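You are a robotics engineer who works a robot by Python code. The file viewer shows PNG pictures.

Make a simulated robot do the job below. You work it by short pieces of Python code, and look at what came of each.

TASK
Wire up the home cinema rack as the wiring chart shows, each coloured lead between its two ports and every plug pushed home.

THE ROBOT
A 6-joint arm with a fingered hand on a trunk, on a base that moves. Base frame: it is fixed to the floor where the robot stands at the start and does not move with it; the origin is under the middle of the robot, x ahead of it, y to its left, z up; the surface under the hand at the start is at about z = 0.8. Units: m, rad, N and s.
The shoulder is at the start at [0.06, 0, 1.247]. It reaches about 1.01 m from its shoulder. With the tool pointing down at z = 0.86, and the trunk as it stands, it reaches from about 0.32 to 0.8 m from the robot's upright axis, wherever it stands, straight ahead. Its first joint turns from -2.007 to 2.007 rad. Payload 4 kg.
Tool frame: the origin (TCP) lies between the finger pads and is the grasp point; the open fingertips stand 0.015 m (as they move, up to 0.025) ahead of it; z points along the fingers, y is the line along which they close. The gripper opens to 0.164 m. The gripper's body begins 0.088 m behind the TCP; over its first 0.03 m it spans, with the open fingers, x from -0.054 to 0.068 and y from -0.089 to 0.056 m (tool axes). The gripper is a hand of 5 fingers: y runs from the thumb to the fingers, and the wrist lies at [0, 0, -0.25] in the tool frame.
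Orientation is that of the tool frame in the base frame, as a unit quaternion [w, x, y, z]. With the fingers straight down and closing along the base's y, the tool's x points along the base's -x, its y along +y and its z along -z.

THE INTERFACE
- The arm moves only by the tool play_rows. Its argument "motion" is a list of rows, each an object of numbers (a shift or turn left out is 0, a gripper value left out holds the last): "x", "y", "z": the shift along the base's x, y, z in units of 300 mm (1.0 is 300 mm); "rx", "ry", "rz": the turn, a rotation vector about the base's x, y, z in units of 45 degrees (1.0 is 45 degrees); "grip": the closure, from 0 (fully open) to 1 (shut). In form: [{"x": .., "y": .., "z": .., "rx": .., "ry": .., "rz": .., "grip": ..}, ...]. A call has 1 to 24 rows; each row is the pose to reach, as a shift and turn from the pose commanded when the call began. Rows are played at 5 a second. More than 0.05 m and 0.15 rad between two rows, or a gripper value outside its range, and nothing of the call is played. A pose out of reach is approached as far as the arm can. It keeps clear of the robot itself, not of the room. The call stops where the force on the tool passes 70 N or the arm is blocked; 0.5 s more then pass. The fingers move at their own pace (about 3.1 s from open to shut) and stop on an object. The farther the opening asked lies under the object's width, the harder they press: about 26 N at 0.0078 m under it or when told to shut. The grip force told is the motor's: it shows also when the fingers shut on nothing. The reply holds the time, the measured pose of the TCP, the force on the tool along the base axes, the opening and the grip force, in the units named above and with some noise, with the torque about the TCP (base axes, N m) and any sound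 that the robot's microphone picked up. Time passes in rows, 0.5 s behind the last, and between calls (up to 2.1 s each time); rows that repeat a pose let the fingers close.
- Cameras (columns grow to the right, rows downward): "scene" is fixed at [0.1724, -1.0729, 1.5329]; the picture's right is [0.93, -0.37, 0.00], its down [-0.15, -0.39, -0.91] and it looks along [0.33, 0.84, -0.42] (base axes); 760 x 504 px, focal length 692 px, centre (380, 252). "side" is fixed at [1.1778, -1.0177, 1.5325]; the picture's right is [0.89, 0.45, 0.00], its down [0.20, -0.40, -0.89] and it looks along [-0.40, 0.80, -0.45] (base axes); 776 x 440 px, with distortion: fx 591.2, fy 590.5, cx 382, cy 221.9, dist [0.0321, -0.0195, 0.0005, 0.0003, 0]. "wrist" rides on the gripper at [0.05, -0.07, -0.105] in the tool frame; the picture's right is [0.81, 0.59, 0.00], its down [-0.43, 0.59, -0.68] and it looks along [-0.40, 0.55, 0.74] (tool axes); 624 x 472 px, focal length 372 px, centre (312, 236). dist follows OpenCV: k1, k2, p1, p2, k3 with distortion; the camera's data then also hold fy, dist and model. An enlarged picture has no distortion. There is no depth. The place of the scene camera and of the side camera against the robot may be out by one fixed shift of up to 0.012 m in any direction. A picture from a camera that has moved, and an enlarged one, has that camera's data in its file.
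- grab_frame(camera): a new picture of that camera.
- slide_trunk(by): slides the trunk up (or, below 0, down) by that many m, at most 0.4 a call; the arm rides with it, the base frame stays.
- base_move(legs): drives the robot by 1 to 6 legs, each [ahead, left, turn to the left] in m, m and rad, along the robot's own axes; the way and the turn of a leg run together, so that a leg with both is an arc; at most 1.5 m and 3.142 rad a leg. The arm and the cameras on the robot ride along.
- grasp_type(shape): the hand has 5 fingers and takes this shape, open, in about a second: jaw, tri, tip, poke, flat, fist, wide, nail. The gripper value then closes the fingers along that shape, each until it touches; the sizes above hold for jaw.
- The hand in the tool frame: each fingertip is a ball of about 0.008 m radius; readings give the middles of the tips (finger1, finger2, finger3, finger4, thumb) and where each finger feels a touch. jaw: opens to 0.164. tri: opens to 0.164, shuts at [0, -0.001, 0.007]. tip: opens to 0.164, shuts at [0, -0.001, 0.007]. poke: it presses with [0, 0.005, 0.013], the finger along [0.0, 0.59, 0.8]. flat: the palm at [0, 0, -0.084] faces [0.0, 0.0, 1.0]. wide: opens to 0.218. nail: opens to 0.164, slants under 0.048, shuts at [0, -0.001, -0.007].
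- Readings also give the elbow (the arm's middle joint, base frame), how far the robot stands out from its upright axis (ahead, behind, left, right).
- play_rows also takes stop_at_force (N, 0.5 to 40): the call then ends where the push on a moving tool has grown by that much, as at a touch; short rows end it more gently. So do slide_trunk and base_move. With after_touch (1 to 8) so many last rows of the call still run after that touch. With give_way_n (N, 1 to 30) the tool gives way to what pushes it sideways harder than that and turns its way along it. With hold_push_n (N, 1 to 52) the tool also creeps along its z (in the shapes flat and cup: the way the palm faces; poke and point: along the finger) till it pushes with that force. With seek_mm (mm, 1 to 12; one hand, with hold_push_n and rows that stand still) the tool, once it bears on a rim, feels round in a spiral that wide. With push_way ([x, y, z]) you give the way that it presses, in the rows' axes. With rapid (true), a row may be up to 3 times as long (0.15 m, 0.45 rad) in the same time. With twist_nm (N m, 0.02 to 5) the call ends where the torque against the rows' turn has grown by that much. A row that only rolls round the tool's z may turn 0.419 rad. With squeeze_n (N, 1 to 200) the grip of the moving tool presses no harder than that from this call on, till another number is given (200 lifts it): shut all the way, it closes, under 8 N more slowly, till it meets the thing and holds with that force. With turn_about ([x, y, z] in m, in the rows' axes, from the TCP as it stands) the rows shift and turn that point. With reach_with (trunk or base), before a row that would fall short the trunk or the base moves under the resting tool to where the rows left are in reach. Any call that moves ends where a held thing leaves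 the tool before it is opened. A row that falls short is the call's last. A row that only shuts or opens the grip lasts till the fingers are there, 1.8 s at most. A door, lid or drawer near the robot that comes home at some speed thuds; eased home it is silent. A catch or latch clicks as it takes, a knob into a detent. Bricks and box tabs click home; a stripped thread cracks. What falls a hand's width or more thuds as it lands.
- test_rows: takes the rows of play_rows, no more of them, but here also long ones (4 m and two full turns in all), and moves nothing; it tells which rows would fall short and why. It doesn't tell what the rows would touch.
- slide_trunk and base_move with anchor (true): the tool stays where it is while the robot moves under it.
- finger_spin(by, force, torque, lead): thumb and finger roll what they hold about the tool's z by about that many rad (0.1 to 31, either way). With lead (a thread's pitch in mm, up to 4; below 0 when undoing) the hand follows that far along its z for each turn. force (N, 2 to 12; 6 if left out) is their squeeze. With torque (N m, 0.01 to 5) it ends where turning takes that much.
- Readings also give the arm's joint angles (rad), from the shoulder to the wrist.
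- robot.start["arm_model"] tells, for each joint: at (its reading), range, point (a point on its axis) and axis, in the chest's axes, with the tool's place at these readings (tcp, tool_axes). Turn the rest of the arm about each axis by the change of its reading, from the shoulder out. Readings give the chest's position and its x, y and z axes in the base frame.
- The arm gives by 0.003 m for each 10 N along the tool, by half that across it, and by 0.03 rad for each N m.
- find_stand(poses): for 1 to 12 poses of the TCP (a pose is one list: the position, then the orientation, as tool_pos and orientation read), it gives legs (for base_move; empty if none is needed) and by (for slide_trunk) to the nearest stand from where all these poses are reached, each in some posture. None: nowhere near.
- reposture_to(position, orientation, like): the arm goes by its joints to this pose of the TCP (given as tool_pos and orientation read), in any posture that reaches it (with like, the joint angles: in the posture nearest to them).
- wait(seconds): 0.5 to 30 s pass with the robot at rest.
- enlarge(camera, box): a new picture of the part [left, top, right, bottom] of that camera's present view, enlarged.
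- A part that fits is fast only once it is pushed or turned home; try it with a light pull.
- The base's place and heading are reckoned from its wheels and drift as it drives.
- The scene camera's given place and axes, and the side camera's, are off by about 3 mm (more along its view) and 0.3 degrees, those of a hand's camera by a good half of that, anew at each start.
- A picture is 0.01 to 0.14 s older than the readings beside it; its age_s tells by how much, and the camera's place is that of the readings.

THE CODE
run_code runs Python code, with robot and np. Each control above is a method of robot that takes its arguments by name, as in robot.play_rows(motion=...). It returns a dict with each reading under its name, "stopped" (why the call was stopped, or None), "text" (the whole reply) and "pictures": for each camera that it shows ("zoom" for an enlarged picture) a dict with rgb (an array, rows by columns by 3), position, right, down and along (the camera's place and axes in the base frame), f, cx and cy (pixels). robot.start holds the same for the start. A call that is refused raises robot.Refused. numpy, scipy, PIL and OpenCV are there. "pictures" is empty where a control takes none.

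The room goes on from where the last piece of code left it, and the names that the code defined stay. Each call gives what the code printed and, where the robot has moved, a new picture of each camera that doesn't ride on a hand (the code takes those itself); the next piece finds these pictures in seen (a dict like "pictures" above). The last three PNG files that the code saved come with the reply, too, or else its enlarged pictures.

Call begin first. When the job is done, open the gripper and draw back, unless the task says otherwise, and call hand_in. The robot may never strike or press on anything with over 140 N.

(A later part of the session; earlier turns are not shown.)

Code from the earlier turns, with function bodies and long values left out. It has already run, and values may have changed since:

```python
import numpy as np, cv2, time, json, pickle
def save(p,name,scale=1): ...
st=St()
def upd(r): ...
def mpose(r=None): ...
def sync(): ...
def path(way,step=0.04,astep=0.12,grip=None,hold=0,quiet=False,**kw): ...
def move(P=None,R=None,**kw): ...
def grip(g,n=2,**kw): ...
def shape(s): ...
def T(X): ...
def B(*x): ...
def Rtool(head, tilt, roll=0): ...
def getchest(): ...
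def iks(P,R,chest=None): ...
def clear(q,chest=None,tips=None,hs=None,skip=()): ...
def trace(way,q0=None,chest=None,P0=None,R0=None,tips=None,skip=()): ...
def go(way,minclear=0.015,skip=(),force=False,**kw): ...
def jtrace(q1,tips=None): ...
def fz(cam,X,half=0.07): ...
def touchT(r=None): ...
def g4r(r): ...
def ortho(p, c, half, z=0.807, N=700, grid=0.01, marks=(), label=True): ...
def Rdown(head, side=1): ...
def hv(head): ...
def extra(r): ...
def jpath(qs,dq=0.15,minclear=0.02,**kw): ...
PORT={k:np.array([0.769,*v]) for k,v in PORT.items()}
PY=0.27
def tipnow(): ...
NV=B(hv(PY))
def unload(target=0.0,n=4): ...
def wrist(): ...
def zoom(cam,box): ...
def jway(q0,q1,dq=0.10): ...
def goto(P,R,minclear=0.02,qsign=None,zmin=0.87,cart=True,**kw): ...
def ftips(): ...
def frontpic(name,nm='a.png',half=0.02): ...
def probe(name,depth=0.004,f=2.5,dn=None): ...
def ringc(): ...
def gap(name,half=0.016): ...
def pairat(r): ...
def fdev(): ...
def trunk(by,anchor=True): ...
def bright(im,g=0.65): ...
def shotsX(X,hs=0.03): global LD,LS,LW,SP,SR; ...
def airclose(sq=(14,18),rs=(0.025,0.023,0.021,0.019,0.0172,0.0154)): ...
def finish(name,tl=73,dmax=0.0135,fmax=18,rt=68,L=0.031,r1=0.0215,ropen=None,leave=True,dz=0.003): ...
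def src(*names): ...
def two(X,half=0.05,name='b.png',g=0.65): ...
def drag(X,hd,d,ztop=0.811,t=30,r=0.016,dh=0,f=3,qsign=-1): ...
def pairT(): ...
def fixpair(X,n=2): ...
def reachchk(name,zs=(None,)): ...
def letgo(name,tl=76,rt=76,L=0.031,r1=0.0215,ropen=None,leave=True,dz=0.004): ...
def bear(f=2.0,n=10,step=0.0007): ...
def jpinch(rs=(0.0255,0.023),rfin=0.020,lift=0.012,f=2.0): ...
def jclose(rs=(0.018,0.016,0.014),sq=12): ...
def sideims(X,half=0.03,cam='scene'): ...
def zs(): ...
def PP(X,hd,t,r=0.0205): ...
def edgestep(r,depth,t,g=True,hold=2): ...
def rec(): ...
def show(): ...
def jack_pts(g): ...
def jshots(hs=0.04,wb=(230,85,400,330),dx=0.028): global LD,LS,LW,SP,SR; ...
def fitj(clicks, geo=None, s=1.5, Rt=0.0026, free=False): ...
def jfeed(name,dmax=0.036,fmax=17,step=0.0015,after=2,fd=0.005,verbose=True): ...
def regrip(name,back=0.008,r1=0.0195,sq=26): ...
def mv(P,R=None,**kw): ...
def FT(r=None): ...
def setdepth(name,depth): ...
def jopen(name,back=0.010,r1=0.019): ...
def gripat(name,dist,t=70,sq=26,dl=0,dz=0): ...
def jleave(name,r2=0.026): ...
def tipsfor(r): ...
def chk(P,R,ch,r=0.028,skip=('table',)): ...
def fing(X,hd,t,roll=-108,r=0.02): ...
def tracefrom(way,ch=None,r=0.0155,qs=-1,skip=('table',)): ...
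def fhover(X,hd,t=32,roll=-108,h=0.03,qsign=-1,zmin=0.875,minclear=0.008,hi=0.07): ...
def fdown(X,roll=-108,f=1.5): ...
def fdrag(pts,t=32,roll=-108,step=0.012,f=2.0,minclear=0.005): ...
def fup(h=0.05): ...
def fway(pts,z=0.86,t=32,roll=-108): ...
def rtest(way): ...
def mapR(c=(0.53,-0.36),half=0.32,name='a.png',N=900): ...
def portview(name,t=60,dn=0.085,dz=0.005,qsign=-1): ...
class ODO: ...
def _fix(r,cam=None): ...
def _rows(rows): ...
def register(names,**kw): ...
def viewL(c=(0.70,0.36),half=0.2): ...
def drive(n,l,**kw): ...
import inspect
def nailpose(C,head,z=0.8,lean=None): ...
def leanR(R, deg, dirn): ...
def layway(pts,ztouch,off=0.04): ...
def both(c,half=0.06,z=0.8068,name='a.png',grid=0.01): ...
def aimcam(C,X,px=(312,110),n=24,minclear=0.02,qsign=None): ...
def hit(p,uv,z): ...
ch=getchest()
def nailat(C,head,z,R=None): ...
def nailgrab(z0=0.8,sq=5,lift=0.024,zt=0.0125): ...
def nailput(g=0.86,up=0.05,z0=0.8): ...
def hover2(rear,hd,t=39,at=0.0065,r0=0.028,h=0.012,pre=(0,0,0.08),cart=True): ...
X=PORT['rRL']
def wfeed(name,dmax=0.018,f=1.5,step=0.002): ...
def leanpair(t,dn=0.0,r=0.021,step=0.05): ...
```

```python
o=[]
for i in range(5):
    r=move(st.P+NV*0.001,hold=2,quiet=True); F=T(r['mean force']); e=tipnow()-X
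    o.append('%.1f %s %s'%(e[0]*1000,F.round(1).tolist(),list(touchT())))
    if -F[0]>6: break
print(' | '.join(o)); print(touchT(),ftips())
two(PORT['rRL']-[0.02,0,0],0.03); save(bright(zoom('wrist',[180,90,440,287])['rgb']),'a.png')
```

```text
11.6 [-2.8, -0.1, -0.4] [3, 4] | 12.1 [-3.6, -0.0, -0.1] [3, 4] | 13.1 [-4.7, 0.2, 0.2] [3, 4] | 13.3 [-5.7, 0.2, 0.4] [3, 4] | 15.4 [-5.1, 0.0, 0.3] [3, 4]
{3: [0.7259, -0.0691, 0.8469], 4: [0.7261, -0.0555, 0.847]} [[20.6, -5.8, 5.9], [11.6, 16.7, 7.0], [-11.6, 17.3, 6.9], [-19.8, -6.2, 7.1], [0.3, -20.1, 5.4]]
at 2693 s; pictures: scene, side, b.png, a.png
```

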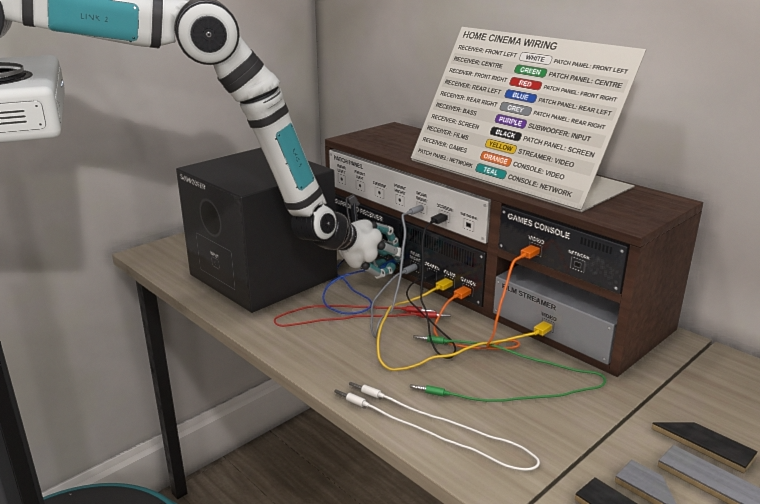

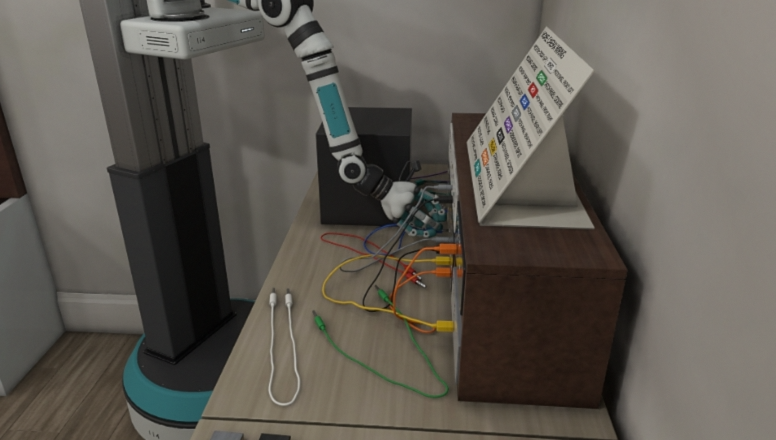

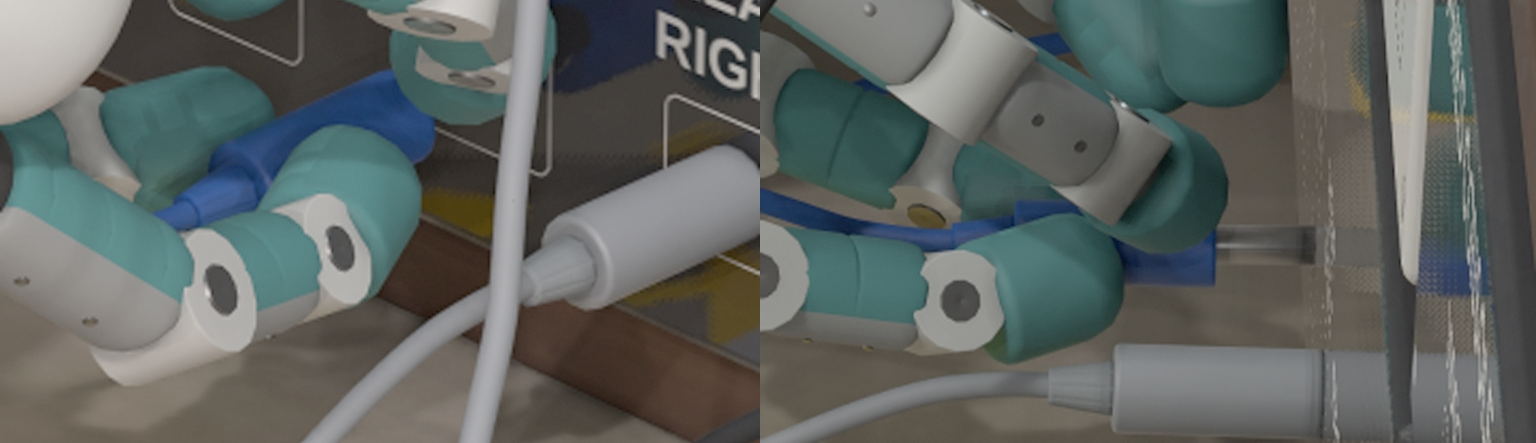

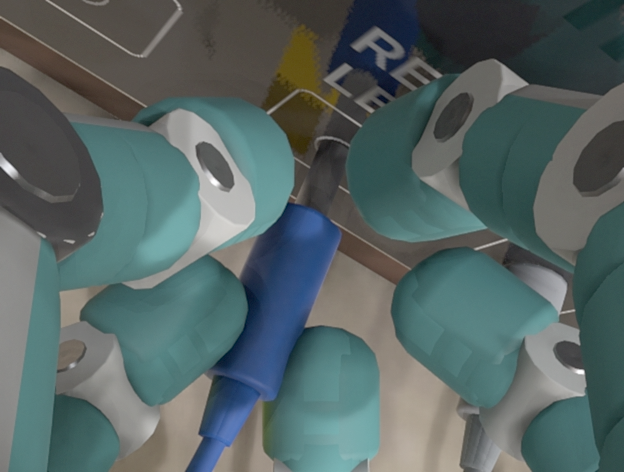

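```python
print('unload',unload(-0.7).round(1))
C0=st.P+st.R@pairat(0.021)
P1=C0-st.R@pairat(0.027)
r=path([(P1,st.R)],grip=g4r(0.027),hold=3,quiet=True,step=0.003); print(r['stopped'],r['opening'],FT().round(1),touchT())
im1=fz('side',B(X-[0.02,0,0]),0.03)['rgb']
R=Rtool(PY,68,-72); C=B(X-hv(PY)*0.0355); P=C-R@np.array([0,0,0.005]); print(trace([(P,R)]))
save(bright(im1),'a.png')
```

```text
unload [-0.   0.3  0.2]
None 0.038 [0.9 0.3 0.8] {4: [0.7254, -0.0555, 0.8461]}
{'q': array([ 0.09,  1.77,  0.  ,  1.07, -0.57, -0.93,  2.05]), 'margin': 0.49, 'maxstep': 0.07, 'err': 0.0, 'clear': {'table': (0.007, 'knuckle'), 'sub': (0.009, 'cam'), 'rack': (0.008, 'tip'), 'pl_rRR': (0.002, 'knuckle'), 'pl_rSCR': (0.042, 'knuckle')}}
at 2697 s; pictures: scene, side, a.png
```

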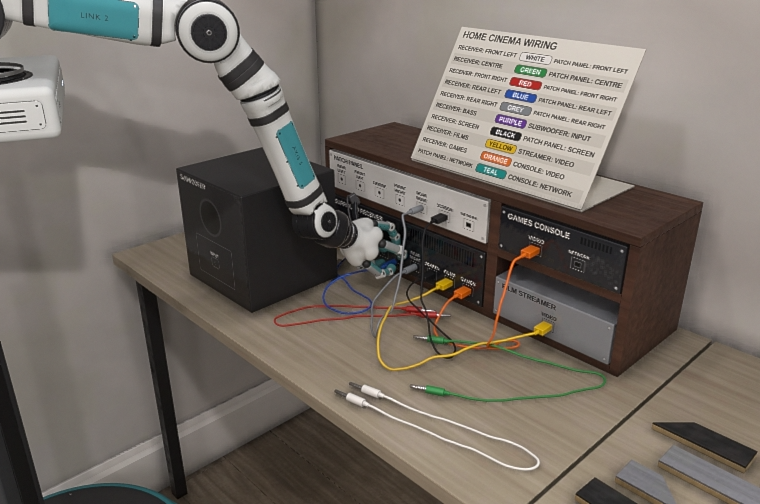

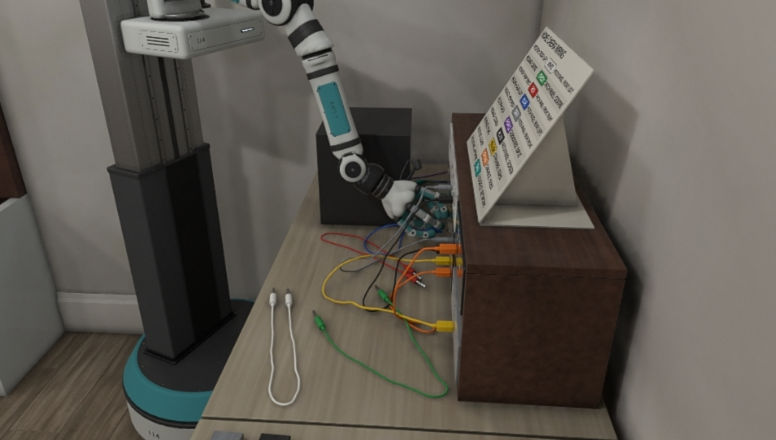

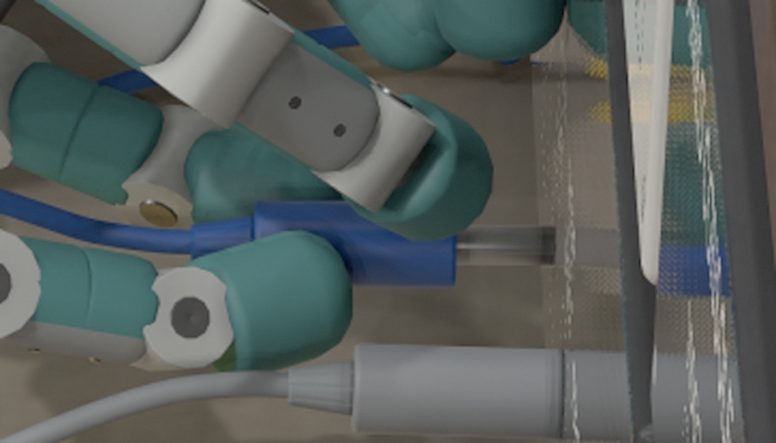

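```python
def ringdown(name,dist,dl=0,dz=0,t=68,r1=0.021):
    X=PORT[name]; mv(st.P+[0,0,-0.010],step=0.002,hold=1); print(FT().round(1),list(touchT()))
    R=Rtool(PY,t,-72); C=B(X-hv(PY)*dist+[0,dl,dz]); P=C-R@np.array([0,0,0.005])
    r=mv(P,R,step=0.003,astep=0.05,grip=g4r(r1)); print(FT().round(1),list(touchT()),r['stopped'])
mv(st.P+B(0,0.0007,0),hold=1); print(touchT())
ringdown('rRL',0.0355,-0.0016,-0.0004)
gripat('rRL',0.0355,t=68,dl=-0.0016,dz=-0.0004); setdepth('rRL',0.015)
two(PORT['rRL']-[0.02,0,0],0.03); save(bright(zoom('wrist',[180,90,440,287])['rgb']),'a.png')
```

```text
{}
[-0.1 -0.1  0.2] []
[ 0.1 -0.2  0.4] [] None
0.49 {'table': (0.009, 'knuckle'), 'sub': (0.011, 'cam'), 'rack': (0.016, 'tip'), 'pl_rRR': (0.001, 'knuckle'), 'pl_rSCR': (0.042, 'knuckle')}
off [-1.4 -0.6 -0.4] [0.2 0.3 0.1] {}
0.0074 26.0 [1.  0.2 2.5] {1: [-28.7, -2.4, 9.4], 2: [-32.4, -9.1, 3.9], 3: [-38.0, -6.4, -3.7], 4: [-37.8, 2.1, -2.1], 5: [-33.6, 4.0, 4.1]}
at 2705 s; pictures: scene, side, b.png, a.png
```

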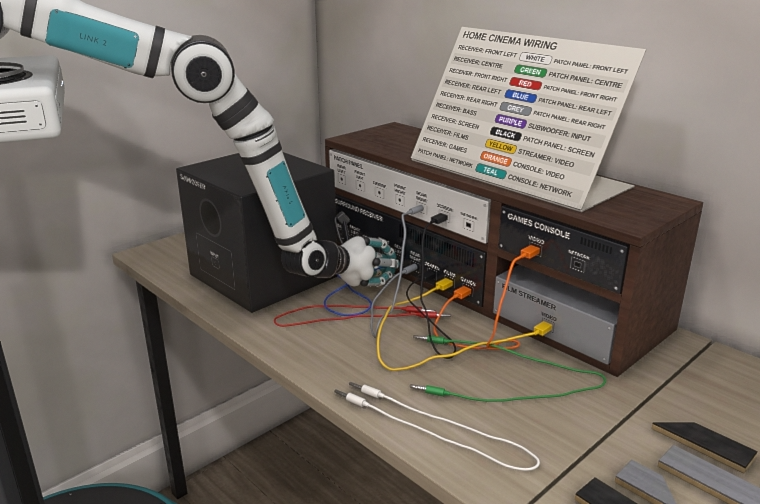

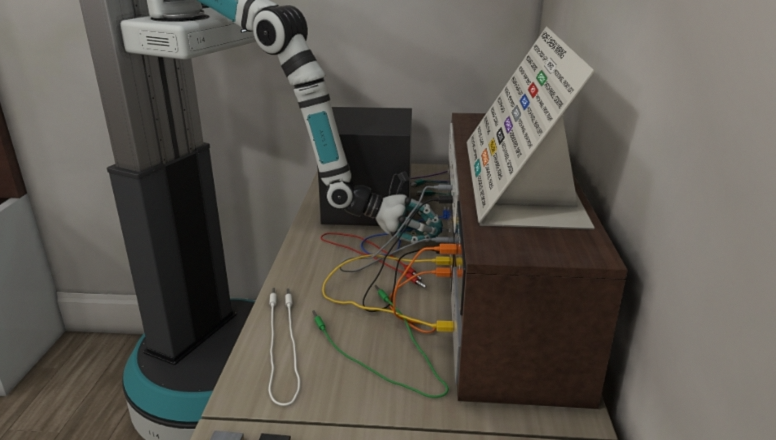

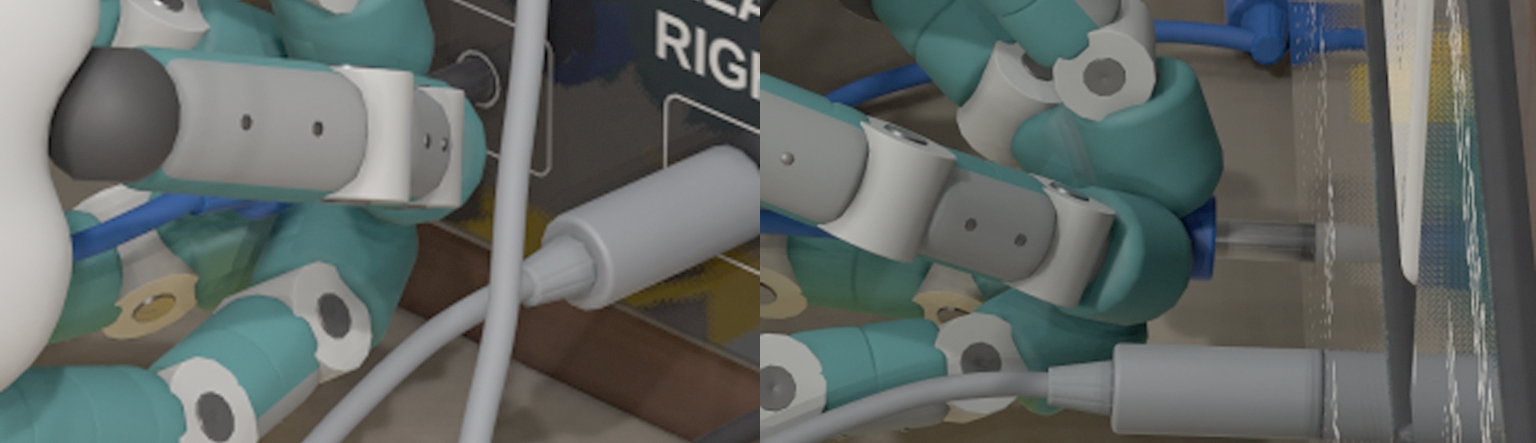

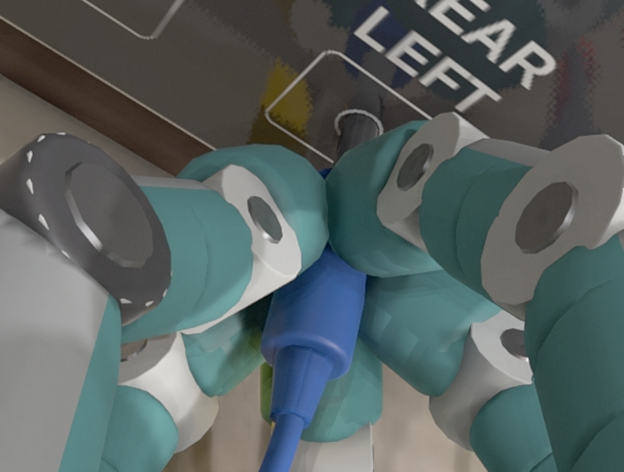

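```python
ok=jfeed('rRL',dmax=0.036,fmax=18); print(ok)
save(bright(gap('rRL',0.024)),'a.png')
```

```text
15.1 [-0.8, 0.5, 3.6] | 15.3 [-3.3, 1.0, 3.4] | 17.2 [-3.9, 0.2, 2.6] | 19.0 [-5.6, 0.2, 2.0] | 19.2 [-7.1, 0.5, 0.8] | 18.6 [-8.4, 0.1, 1.4] | 18.7 [-10.2, 0.1, 0.6] | 19.0 [-12.4, -0.5, 1.6] | 19.7 [-14.5, 1.2, 0.8] | 20.0 [-16.9, -0.2, 1.0] | 21.3 [-18.0, -0.0, 1.3] | 21.8 [-18.4, 0.3, 1.2] limit fdev 2.2
False
at 2714 s; pictures: scene, side, a.png
```

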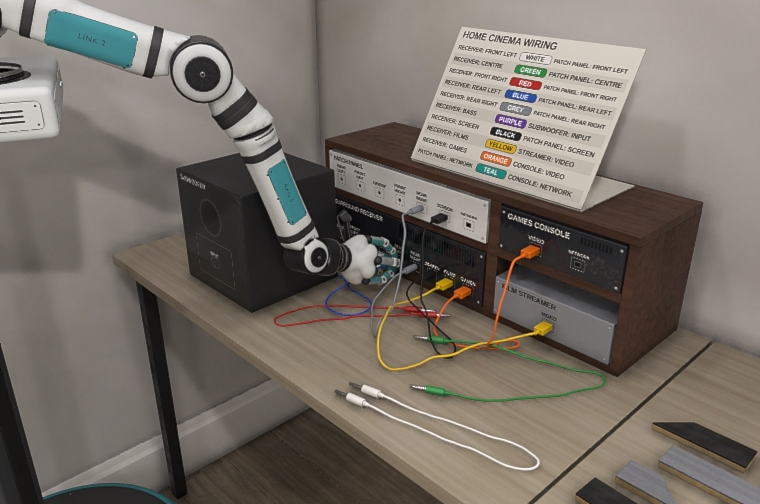

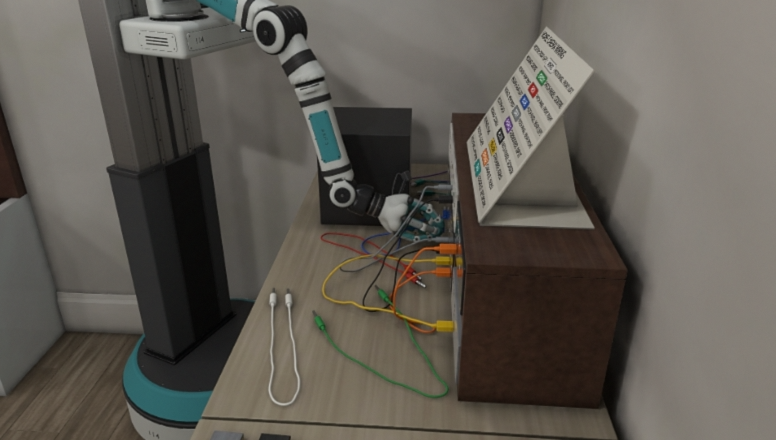

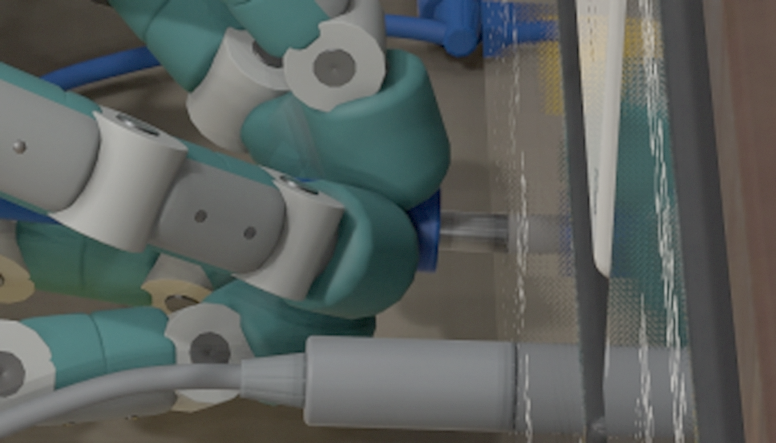

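```python
def loa(n=4):
    Fs=[];Ms=[]
    for i in range(n):
        r=upd(robot.play_rows(motion=[{}]*2)); Fs.append(r['mean force']); Ms.append(r['moment'])
    F=T(np.mean(Fs,0)); M=T(np.mean(Ms,0)); rr_=np.cross(F,M)/(F@F); p=T(mpose()[0])+rr_; print('F',F.round(1),'M',M.round(3),'line through',p.round(4)); return F,p
F,p=loa(); print(p-X, touchT())
```

```text
F [-18.   -0.2   1.2] M [-0.002 -0.245 -0.012] line through [ 0.7348 -0.0618  0.8624]
[-0.0326 -0.0013  0.0176] {1: [0.747, -0.0618, 0.8538], 2: [0.7407, -0.0671, 0.8483], 3: [0.7361, -0.0649, 0.8412], 4: [0.7367, -0.0567, 0.8408], 5: [0.7419, -0.0551, 0.8495]}
at 2716 s; pictures: scene, side
```

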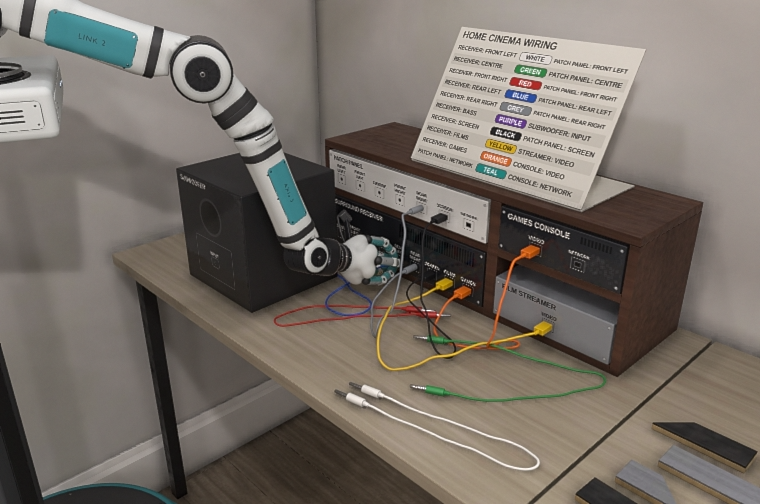

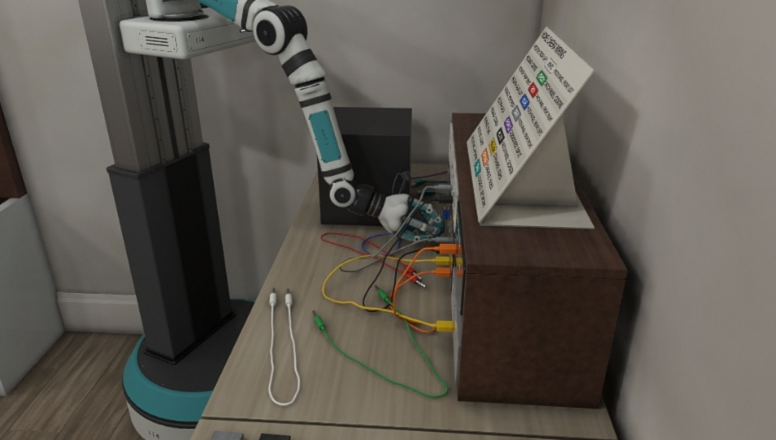

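```python
def jfeed2(name,dmax=0.036,fmax=20,after=2,fd=0.005,gain=0.7,verbose=True,nv=None):
    X=PORT[name]; H=X+hv(PY)*0.008; heard=None; o=[]; why=''
    def meas(r):
        F=T(r['mean force']); M=T(r['moment'])+np.cross(T(np.array(r['tool_pos']))-H,F); return F,M
    r=upd(robot.play_rows(motion=[{}]*2)); F,M=meas(r)
    for i in range(60):
        a=max(0.028,H[0]-T(st.P)[0]); lat=np.clip(gain*np.array([0,-M[2],M[1]])/(a*3500),-0.0009,0.0009)*(np.abs([0,M[2],M[1]])>0.035)
        s=0.001 if np.hypot(M[1],M[2])<0.14 else 0.0002
        r=move(st.P+NV*s+B(lat),hold=2,quiet=True); F,M=meas(r); e=tipnow()-X; ex=extra(r)
        o.append('%.1f %s %s%s'%(e[0]*1000,F.round(1).tolist(),M[1:].round(2).tolist(),ex if ex else ''))
        if any('snap' in s or 'click' in s for s in ex) and heard is None: heard=i
        if heard is not None and i>=heard+after: why='snap'; break
        tp=[k for k,v in touchT().items() if v[0]>X[0]-0.0022 and np.hypot(v[1]-X[1],v[2]-X[2])>0.0105]
        if tp: why='panel %s'%tp; break
        if -F[0]>fmax or e[0]>dmax or fdev()>fd or np.hypot(F[1],F[2])>11: why='limit fdev %.1f'%(fdev()*1000); break
    print(' | '.join(o if verbose else o[-8:]),why); return heard is not None
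ok=jfeed2('rRL',fmax=22); print(ok,touchT())
save(bright(gap('rRL',0.024)),'a.png')
```

```text
25.5 [-15.8, 0.3, 1.7] [-0.26, -0.08] | 25.8 [-14.1, -1.3, 1.5] [-0.25, -0.01] | 26.4 [-13.0, -1.0, 3.3] [-0.17, 0.05] | 28.6 [-10.9, -0.7, 5.2] [-0.13, -0.03] | 27.1 [-11.1, -1.4, 5.6] [-0.11, -0.01] | 28.9 [-10.5, -1.5, 6.5] [-0.11, 0.0] | 31.3 [-9.4, -0.5, 8.3] [-0.1, -0.02]['heard: snap'] | 32.6 [-9.3, -1.1, 8.3] [-0.11, -0.02] | 32.7 [-12.6, -0.6, 10.4] [-0.09, 0.02] snap
True {1: [0.7585, -0.0625, 0.8518], 2: [0.7514, -0.0687, 0.8462], 3: [0.7477, -0.0657, 0.84], 4: [0.7462, -0.0576, 0.8402], 5: [0.7525, -0.0553, 0.8477]}
at 2722 s; pictures: scene, side, a.png
```

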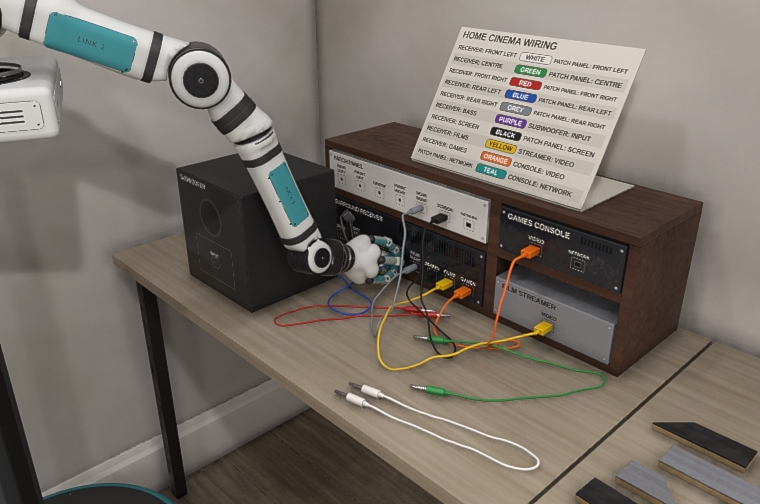

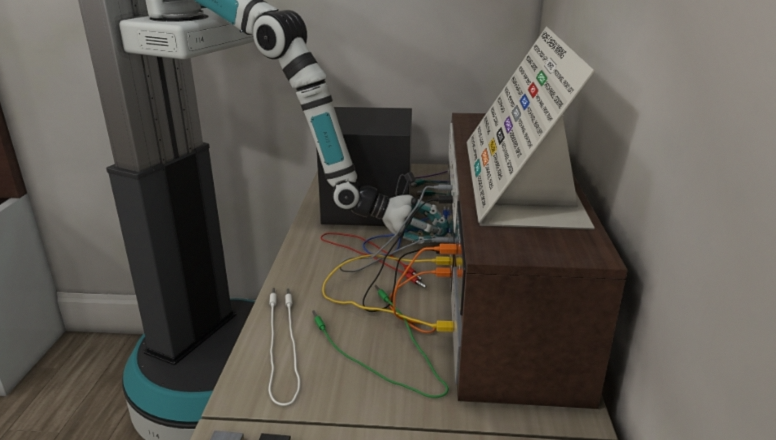

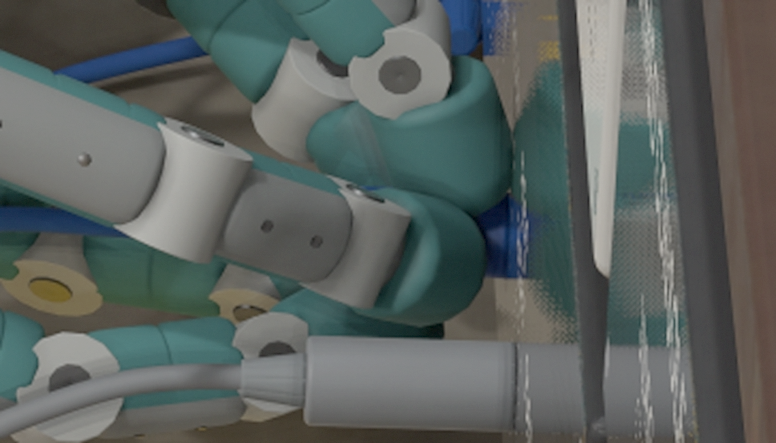

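```python
def jdone(name,dl=0,dz=0):
    X=PORT[name]; C=T(st.P+st.R@np.array([0,0,0.005])); e=X+[0,dl,dz]-C
    mv(st.P+B(-0.002,0.7*e[1],0.7*e[2]),step=0.001,hold=1)
    jopen(name,back=0.006); C=T(st.P+st.R@np.array([0,0,0.005])); e=X+[0,dl,dz]-C; mv(st.P+B(0,e[1],e[2]),hold=1)
    return jleave(name)
g=jdone('rRL',-0.0016,-0.0004)
save(np.hstack([bright(g),bright(gap('rRL',0.024))]),'a.png'); print(T(st.P))
```

```text
unload [-0.3  0.4  0.6]
0.0232 [-0.2 -1.   0.3] [] None
[ 0.2  0.2 -0.1] []
left None {}
[ 0.7048 -0.0623  0.8943]
at 2736 s; pictures: scene, side, a.png
```

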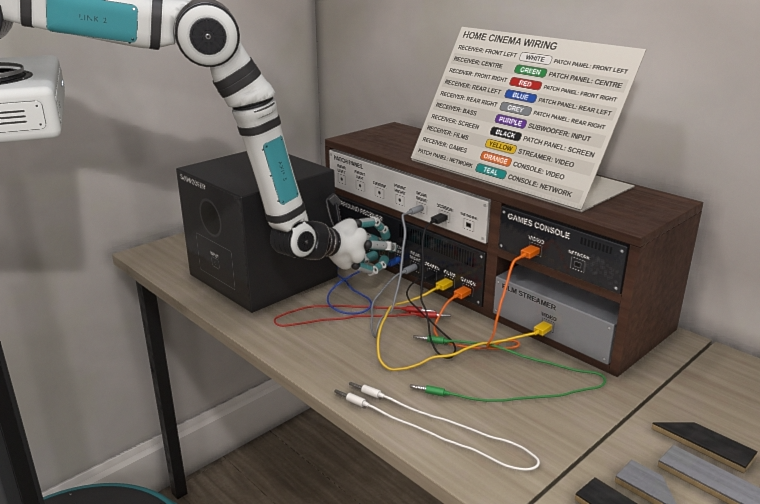

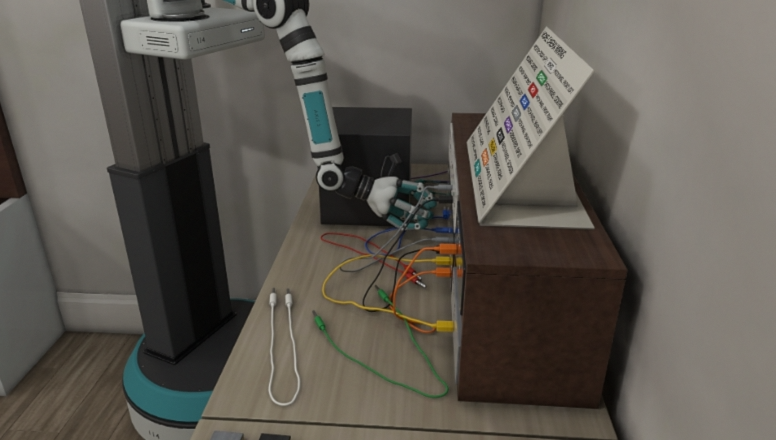

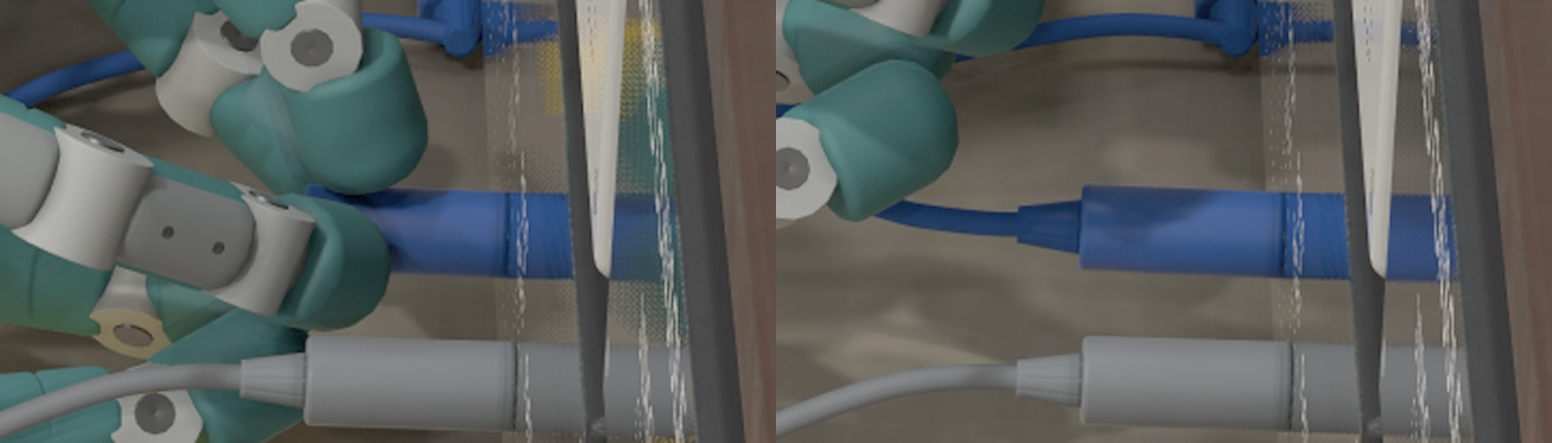

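```python
go([(B(0.62,-0.075,0.95),Rtool(0,58,-72)),(B(0.56,-0.10,1.12),Rtool(0,45,-72))],step=0.02,minclear=0.006)
go([(B(0.58,0.05,1.22),Rtool(0,38,-72)),(B(0.60,0.36,1.2),Rtool(10,33,-72))],step=0.03,minclear=0.02,hold=2)
grip(0.0,3,squeeze_n=200)
o=aimcam((0.66,0.40,1.32),(0.74,0.37,0.8),px=(312,200))
for k in o[:3]: print(round(k[0],2),T(k[1]).round(3),T(k[2][:,2]).round(2),k[3])
viewL((0.72,0.36),0.3)
```

```text
0.5 [0.676 0.39  1.186] [ 0.69  0.14 -0.71] {'q': array([-0.78,  0.63,  0.  ,  1.96,  0.56, -0.26,  1.96]), 'margin': 0.47, 'maxstep': 0.29, 'err': 0.0, 'clear': {}}
0.73 [0.676 0.391 1.185] [ 0.72 -0.01 -0.7 ] {'q': array([-0.86,  0.65,  0.  ,  1.92,  1.13, -0.39,  1.68]), 'margin': 0.47, 'maxstep': 0.21, 'err': 0.0, 'clear': {}}
0.97 [0.676 0.393 1.185] [ 0.71 -0.17 -0.69] {'q': array([-0.93,  0.7 ,  0.  ,  1.84,  1.5 , -0.54,  1.58]), 'margin': 0.46, 'maxstep': 0.18, 'err': 0.0, 'clear': {'lwall': (0.058, 'wrist')}}
at 2747 s; pictures: scene, side, a.png
```

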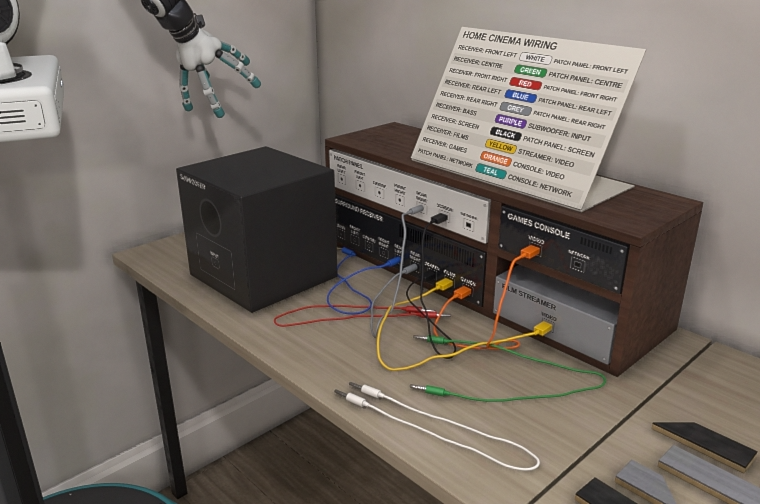

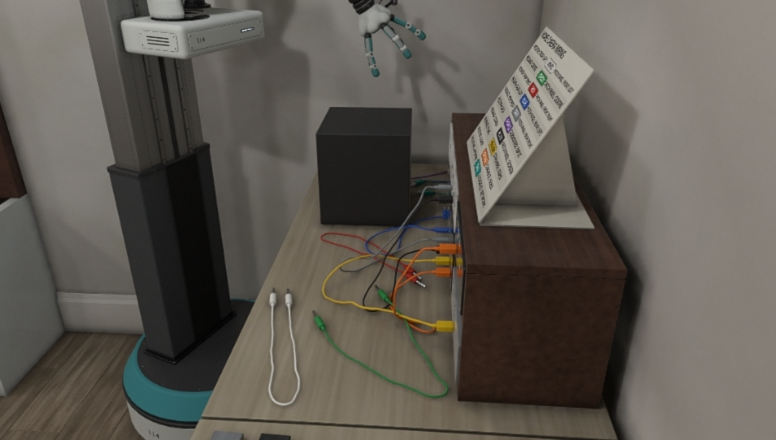

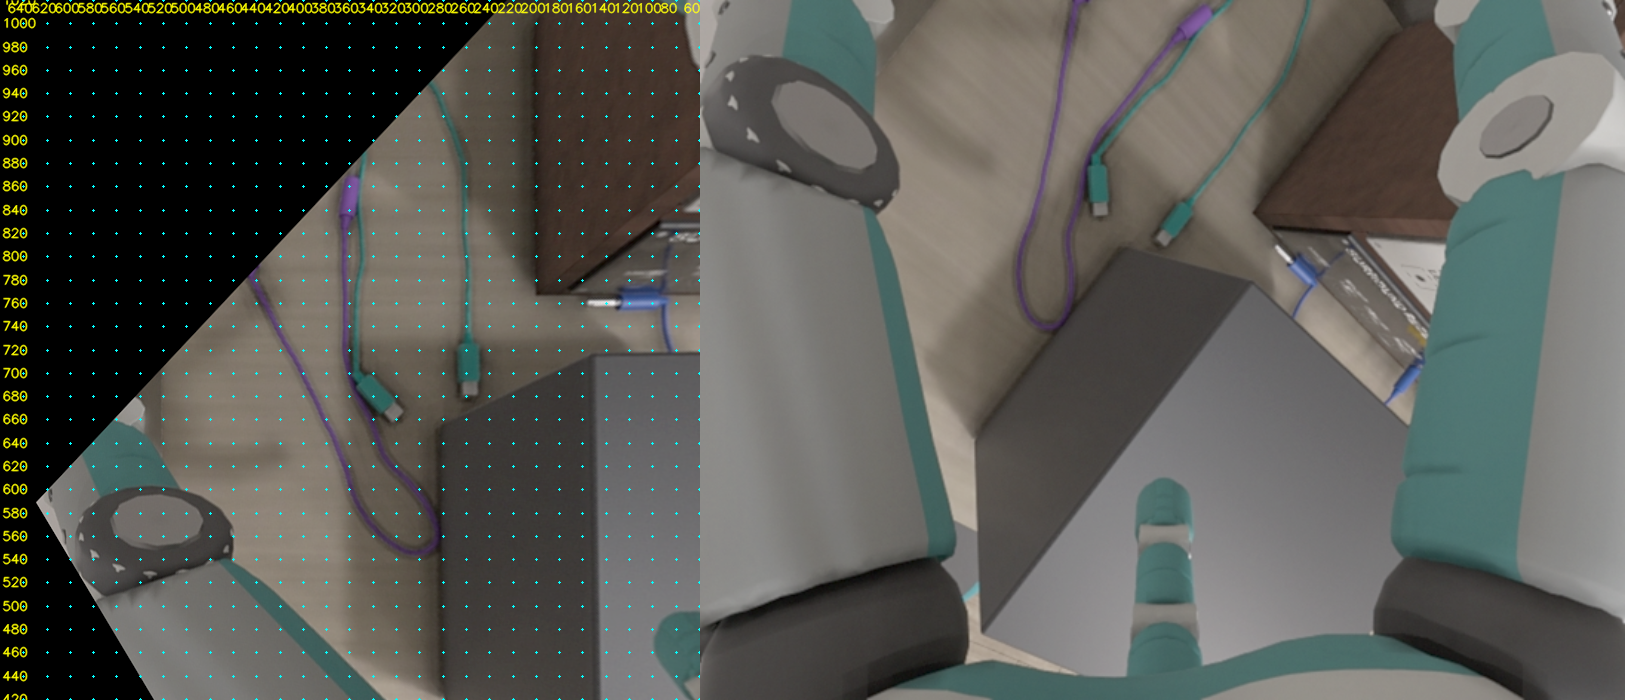

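```python
shape('nail'); upd(robot.play_rows(motion=[{'grip':0.85}]*3,squeeze_n=200)); sync()
goto(B(0.55,0.36,1.25),Rdown(190),qsign=1,minclear=0.03,zmin=1.15,cart=False); print(st.r['joint angles'])
drive(0.19,0.14,stop_at_force=6); print(T(st.P))
trunk(-0.12)
ch=getchest()
for head in (200,20):
    P=B(0.86,0.47,0.803); R=Rdown(head); print(head,[(m,q.round(2).tolist(),{k:v for k,v in clear(q,chest=ch,skip=('table',)).items() if v[0]<0.08}) for m,q in iks(P,R,ch) if m>0])
```

```text
Traceback (most recent call last):
  File "code338", line 2, in <module>
    goto(B(0.55,0.36,1.25),Rdown(190),qsign=1,minclear=0.03,zmin=1.15,cart=False); print(st.r['joint angles'])
    ~~~~^^^^^^^^^^^^^^^^^^^^^^^^^^^^^^^^^^^^^^^^^^^^^^^^^^^^^^^^^^^^^^^^^^^^^^^^^
Exception: no way {'q': array([-0.76,  0.46,  0.  ,  1.79,  3.14, -0.9 ,  1.77]), 'margin': -0.28, 'maxstep': 0.1, 'err': 0.0, 'clear': {}} [(0.52, array([-0.76,  0.46,  0.  ,  1.79, -0.  ,  0.9 , -1.37])), (-0.28, array([-0.76,  0.46,  0.  ,  1.79,  3.14, -0.9 ,  1.77]))]
at 2751 s; pictures: scene, side
```

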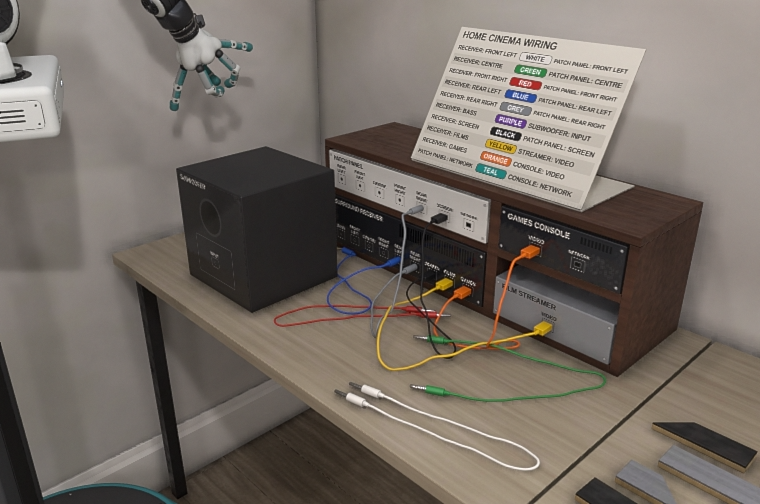

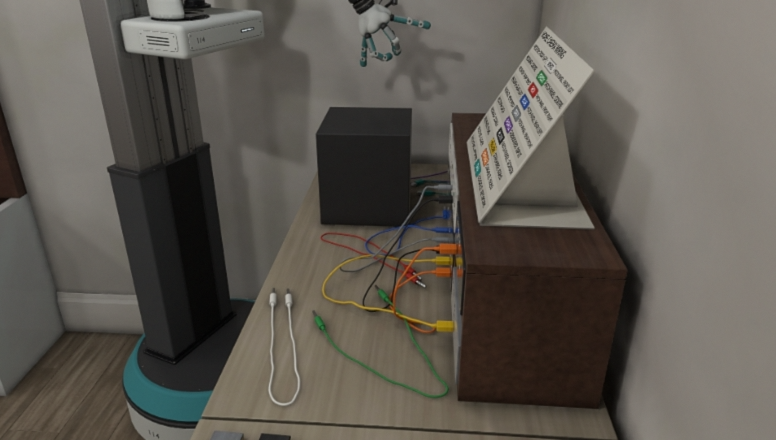

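```python
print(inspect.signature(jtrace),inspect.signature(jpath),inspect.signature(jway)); print(st.r['joint angles'])
mv(B(0.58,0.30,1.30),step=0.03)
P=B(0.55,0.32,1.27); R=Rdown(190)
try: goto(P,R,qsign=1,minclear=0.03,zmin=1.1,cart=False); print(st.r['joint angles'])
except Exception as e:
    print(str(e)[:100]); q=[q for m,q in iks(P,R,getchest()) if m>0][0]; print(jtrace(q))
```

```text
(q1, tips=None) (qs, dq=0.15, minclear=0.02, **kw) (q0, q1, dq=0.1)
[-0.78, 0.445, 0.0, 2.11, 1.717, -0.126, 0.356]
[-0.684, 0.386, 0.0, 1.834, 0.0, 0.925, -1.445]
at 2765 s; pictures: scene, side
```

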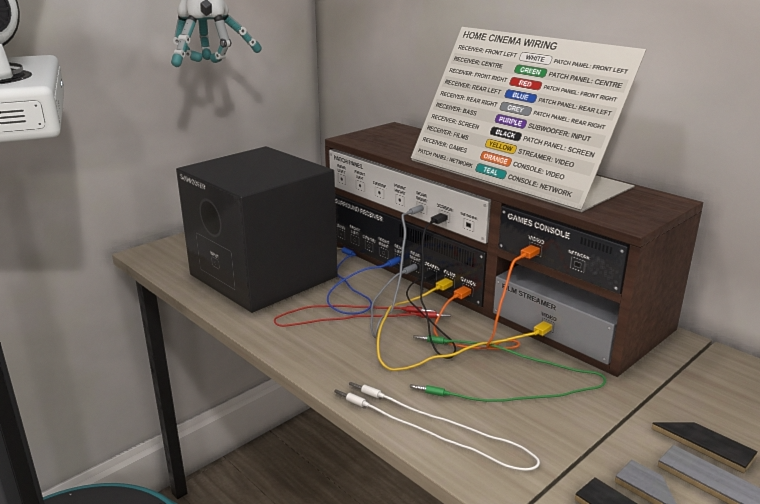

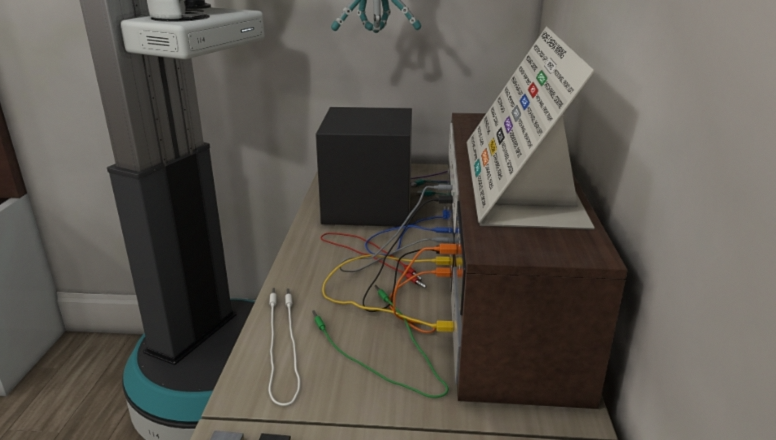

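```python
drive(0.17,0.15,stop_at_force=6); print(T(st.P))
for cz in (1.42,1.35,1.3):
    c=getchest(); ch=(np.r_[c[0][:2],cz],c[1])
    for head in (200,):
        P=B(0.86,0.47,0.803); R=Rdown(head); print(cz,head,[(m,q.round(2).tolist(),{k:v for k,v in clear(q,chest=ch,skip=('table',)).items() if v[0]<0.08}) for m,q in iks(P,R,ch) if m>0])
go([(B(0.80,0.40,1.15),Rdown(195))],step=0.03,hold=2)
viewL((0.82,0.38),0.2)
```

```text
None [] [0.0976, 0.2038, -0.007]
[0.7151 0.2799 1.2716]
1.42 200 []
1.35 200 []
1.3 200 []
at 2772 s; pictures: scene, side, a.png
```

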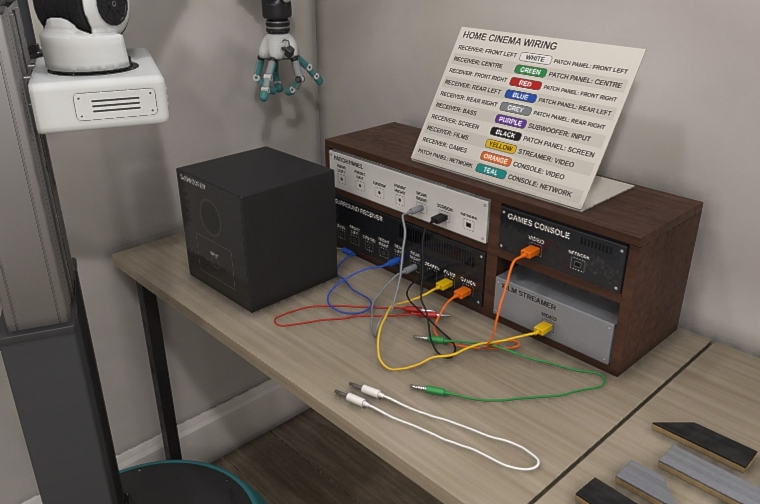

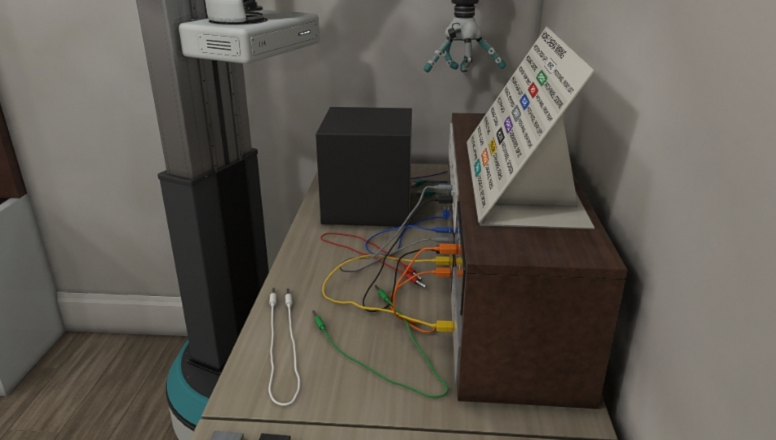

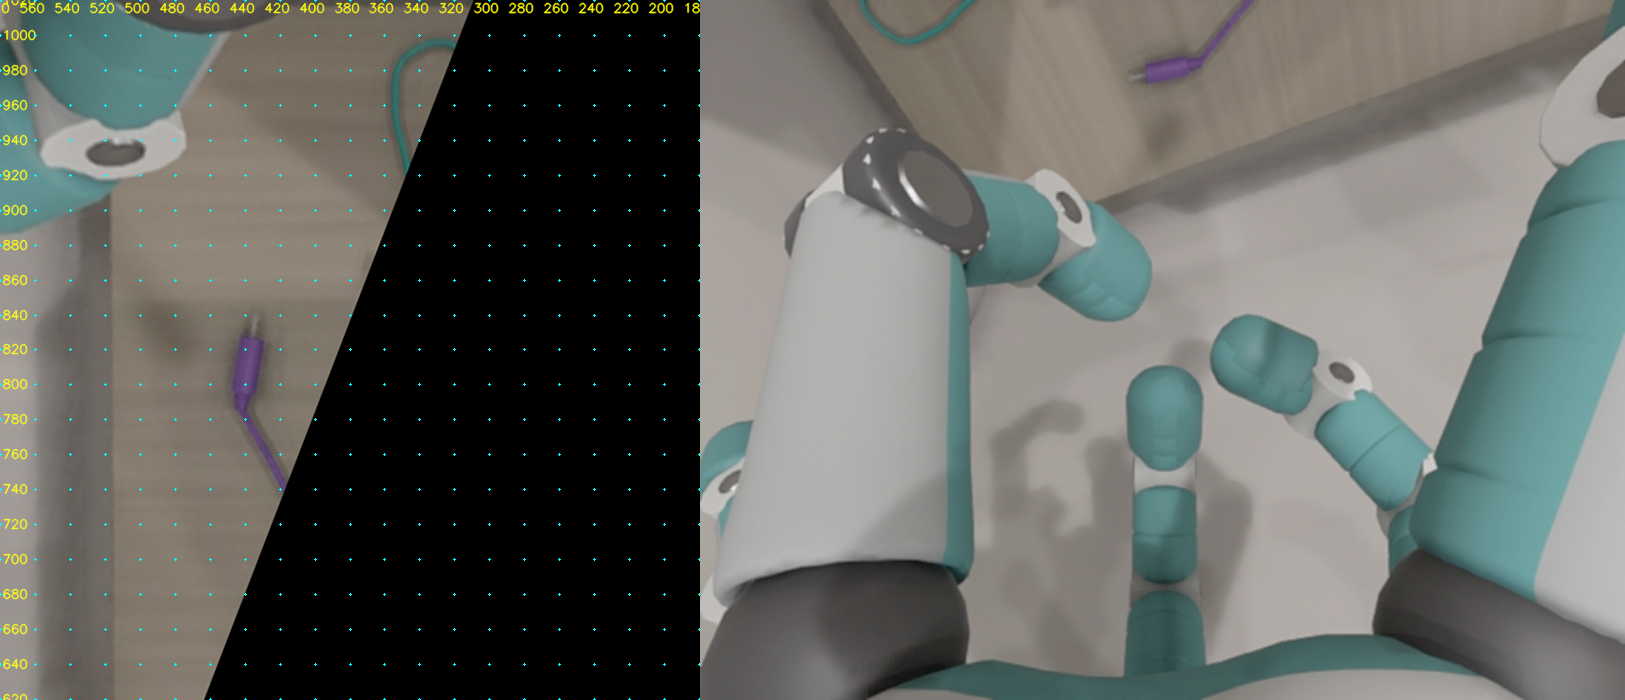

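```python
def opts(P,R,czs):
    for cz in czs:
        c=getchest(); ch=(np.r_[c[0][:2],cz],c[1])
        print(cz,[(m,q.round(2).tolist(),{k:v for k,v in clear(q,chest=ch,skip=('table',)).items() if v[0]<0.08}) for m,q in iks(P,R,ch) if m>0])
opts(B(0.811,0.438,0.803),Rdown(172),(1.42,1.36,1.32,1.28))
for head in (200,210,225,20,30,45):
    print(head); opts(B(0.685,0.339,0.803),Rdown(head),(1.32,))
```

```text
1.42 [(0.31, [-0.87, 1.89, 0.0, 0.35, -0.0, 0.9, -0.94], {'lwall': (0.055, 'knuckle')})]
1.36 [(0.63, [-0.87, 1.6, 0.0, 0.76, -0.0, 0.78, -0.94], {'lwall': (0.055, 'knuckle')})]
1.32 [(0.64, [-0.87, 1.47, 0.0, 0.9, -0.0, 0.77, -0.94], {'lwall': (0.055, 'knuckle')})]
1.28 [(0.64, [-0.87, 1.36, 0.0, 1.0, -0.0, 0.78, -0.94], {'lwall': (0.055, 'knuckle')})]
200
1.32 [(0.92, [-0.82, 1.17, 0.0, 1.64, 0.0, 0.33, -1.49], {'sub': (-0.027, 'cam')})]
210
1.32 [(0.92, [-0.82, 1.17, 0.0, 1.64, 0.0, 0.33, -1.66], {'sub': (-0.025, 'knuckle'), 'rack': (0.079, 'cam')})]
225
1.32 [(0.92, [-0.82, 1.17, 0.0, 1.64, 0.0, 0.33, -1.93], {'sub': (-0.032, 'knuckle'), 'rack': (0.057, 'cam')})]
20
1.32 [(0.92, [-0.81, 1.17, 0.0, 1.64, 0.0, 0.33, 1.65], {'sub': (-0.003, 'knuckle')})]
30
1.32 [(0.92, [-0.81, 1.17, 0.0, 1.64, 0.0, 0.33, 1.48], {'sub': (0.0, 'wrist')})]
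45
1.32 [(0.92, [-0.81, 1.17, 0.0, 1.64, 0.0, 0.33, 1.22], {'sub': (-0.004, 'tip')})]
at 2772 s; pictures: none, as the robot has not moved
```

```python
trunk(-0.08)
go([(B(0.811,0.435,0.95),Rdown(172)),(B(0.811,0.438,0.85),Rdown(172))],step=0.025,hold=3)
def nview(c,half=0.045,z=0.8068,g=0.65):
    w=wrist(); save(np.hstack([bright(ortho(w,c,half,z=z,N=700,grid=0.01),g),cv2.resize(bright(w['rgb'],g),(925,700))]),'a.png'); return w
w=nview((0.811,0.438))
```

```text
None []
chest [0.10056, 0.20256, 1.344] [-0.824, 0.745, 0.0, 1.367, 0.005, 1.025, -1.395]
at 2777 s; pictures: scene, side, a.png
```

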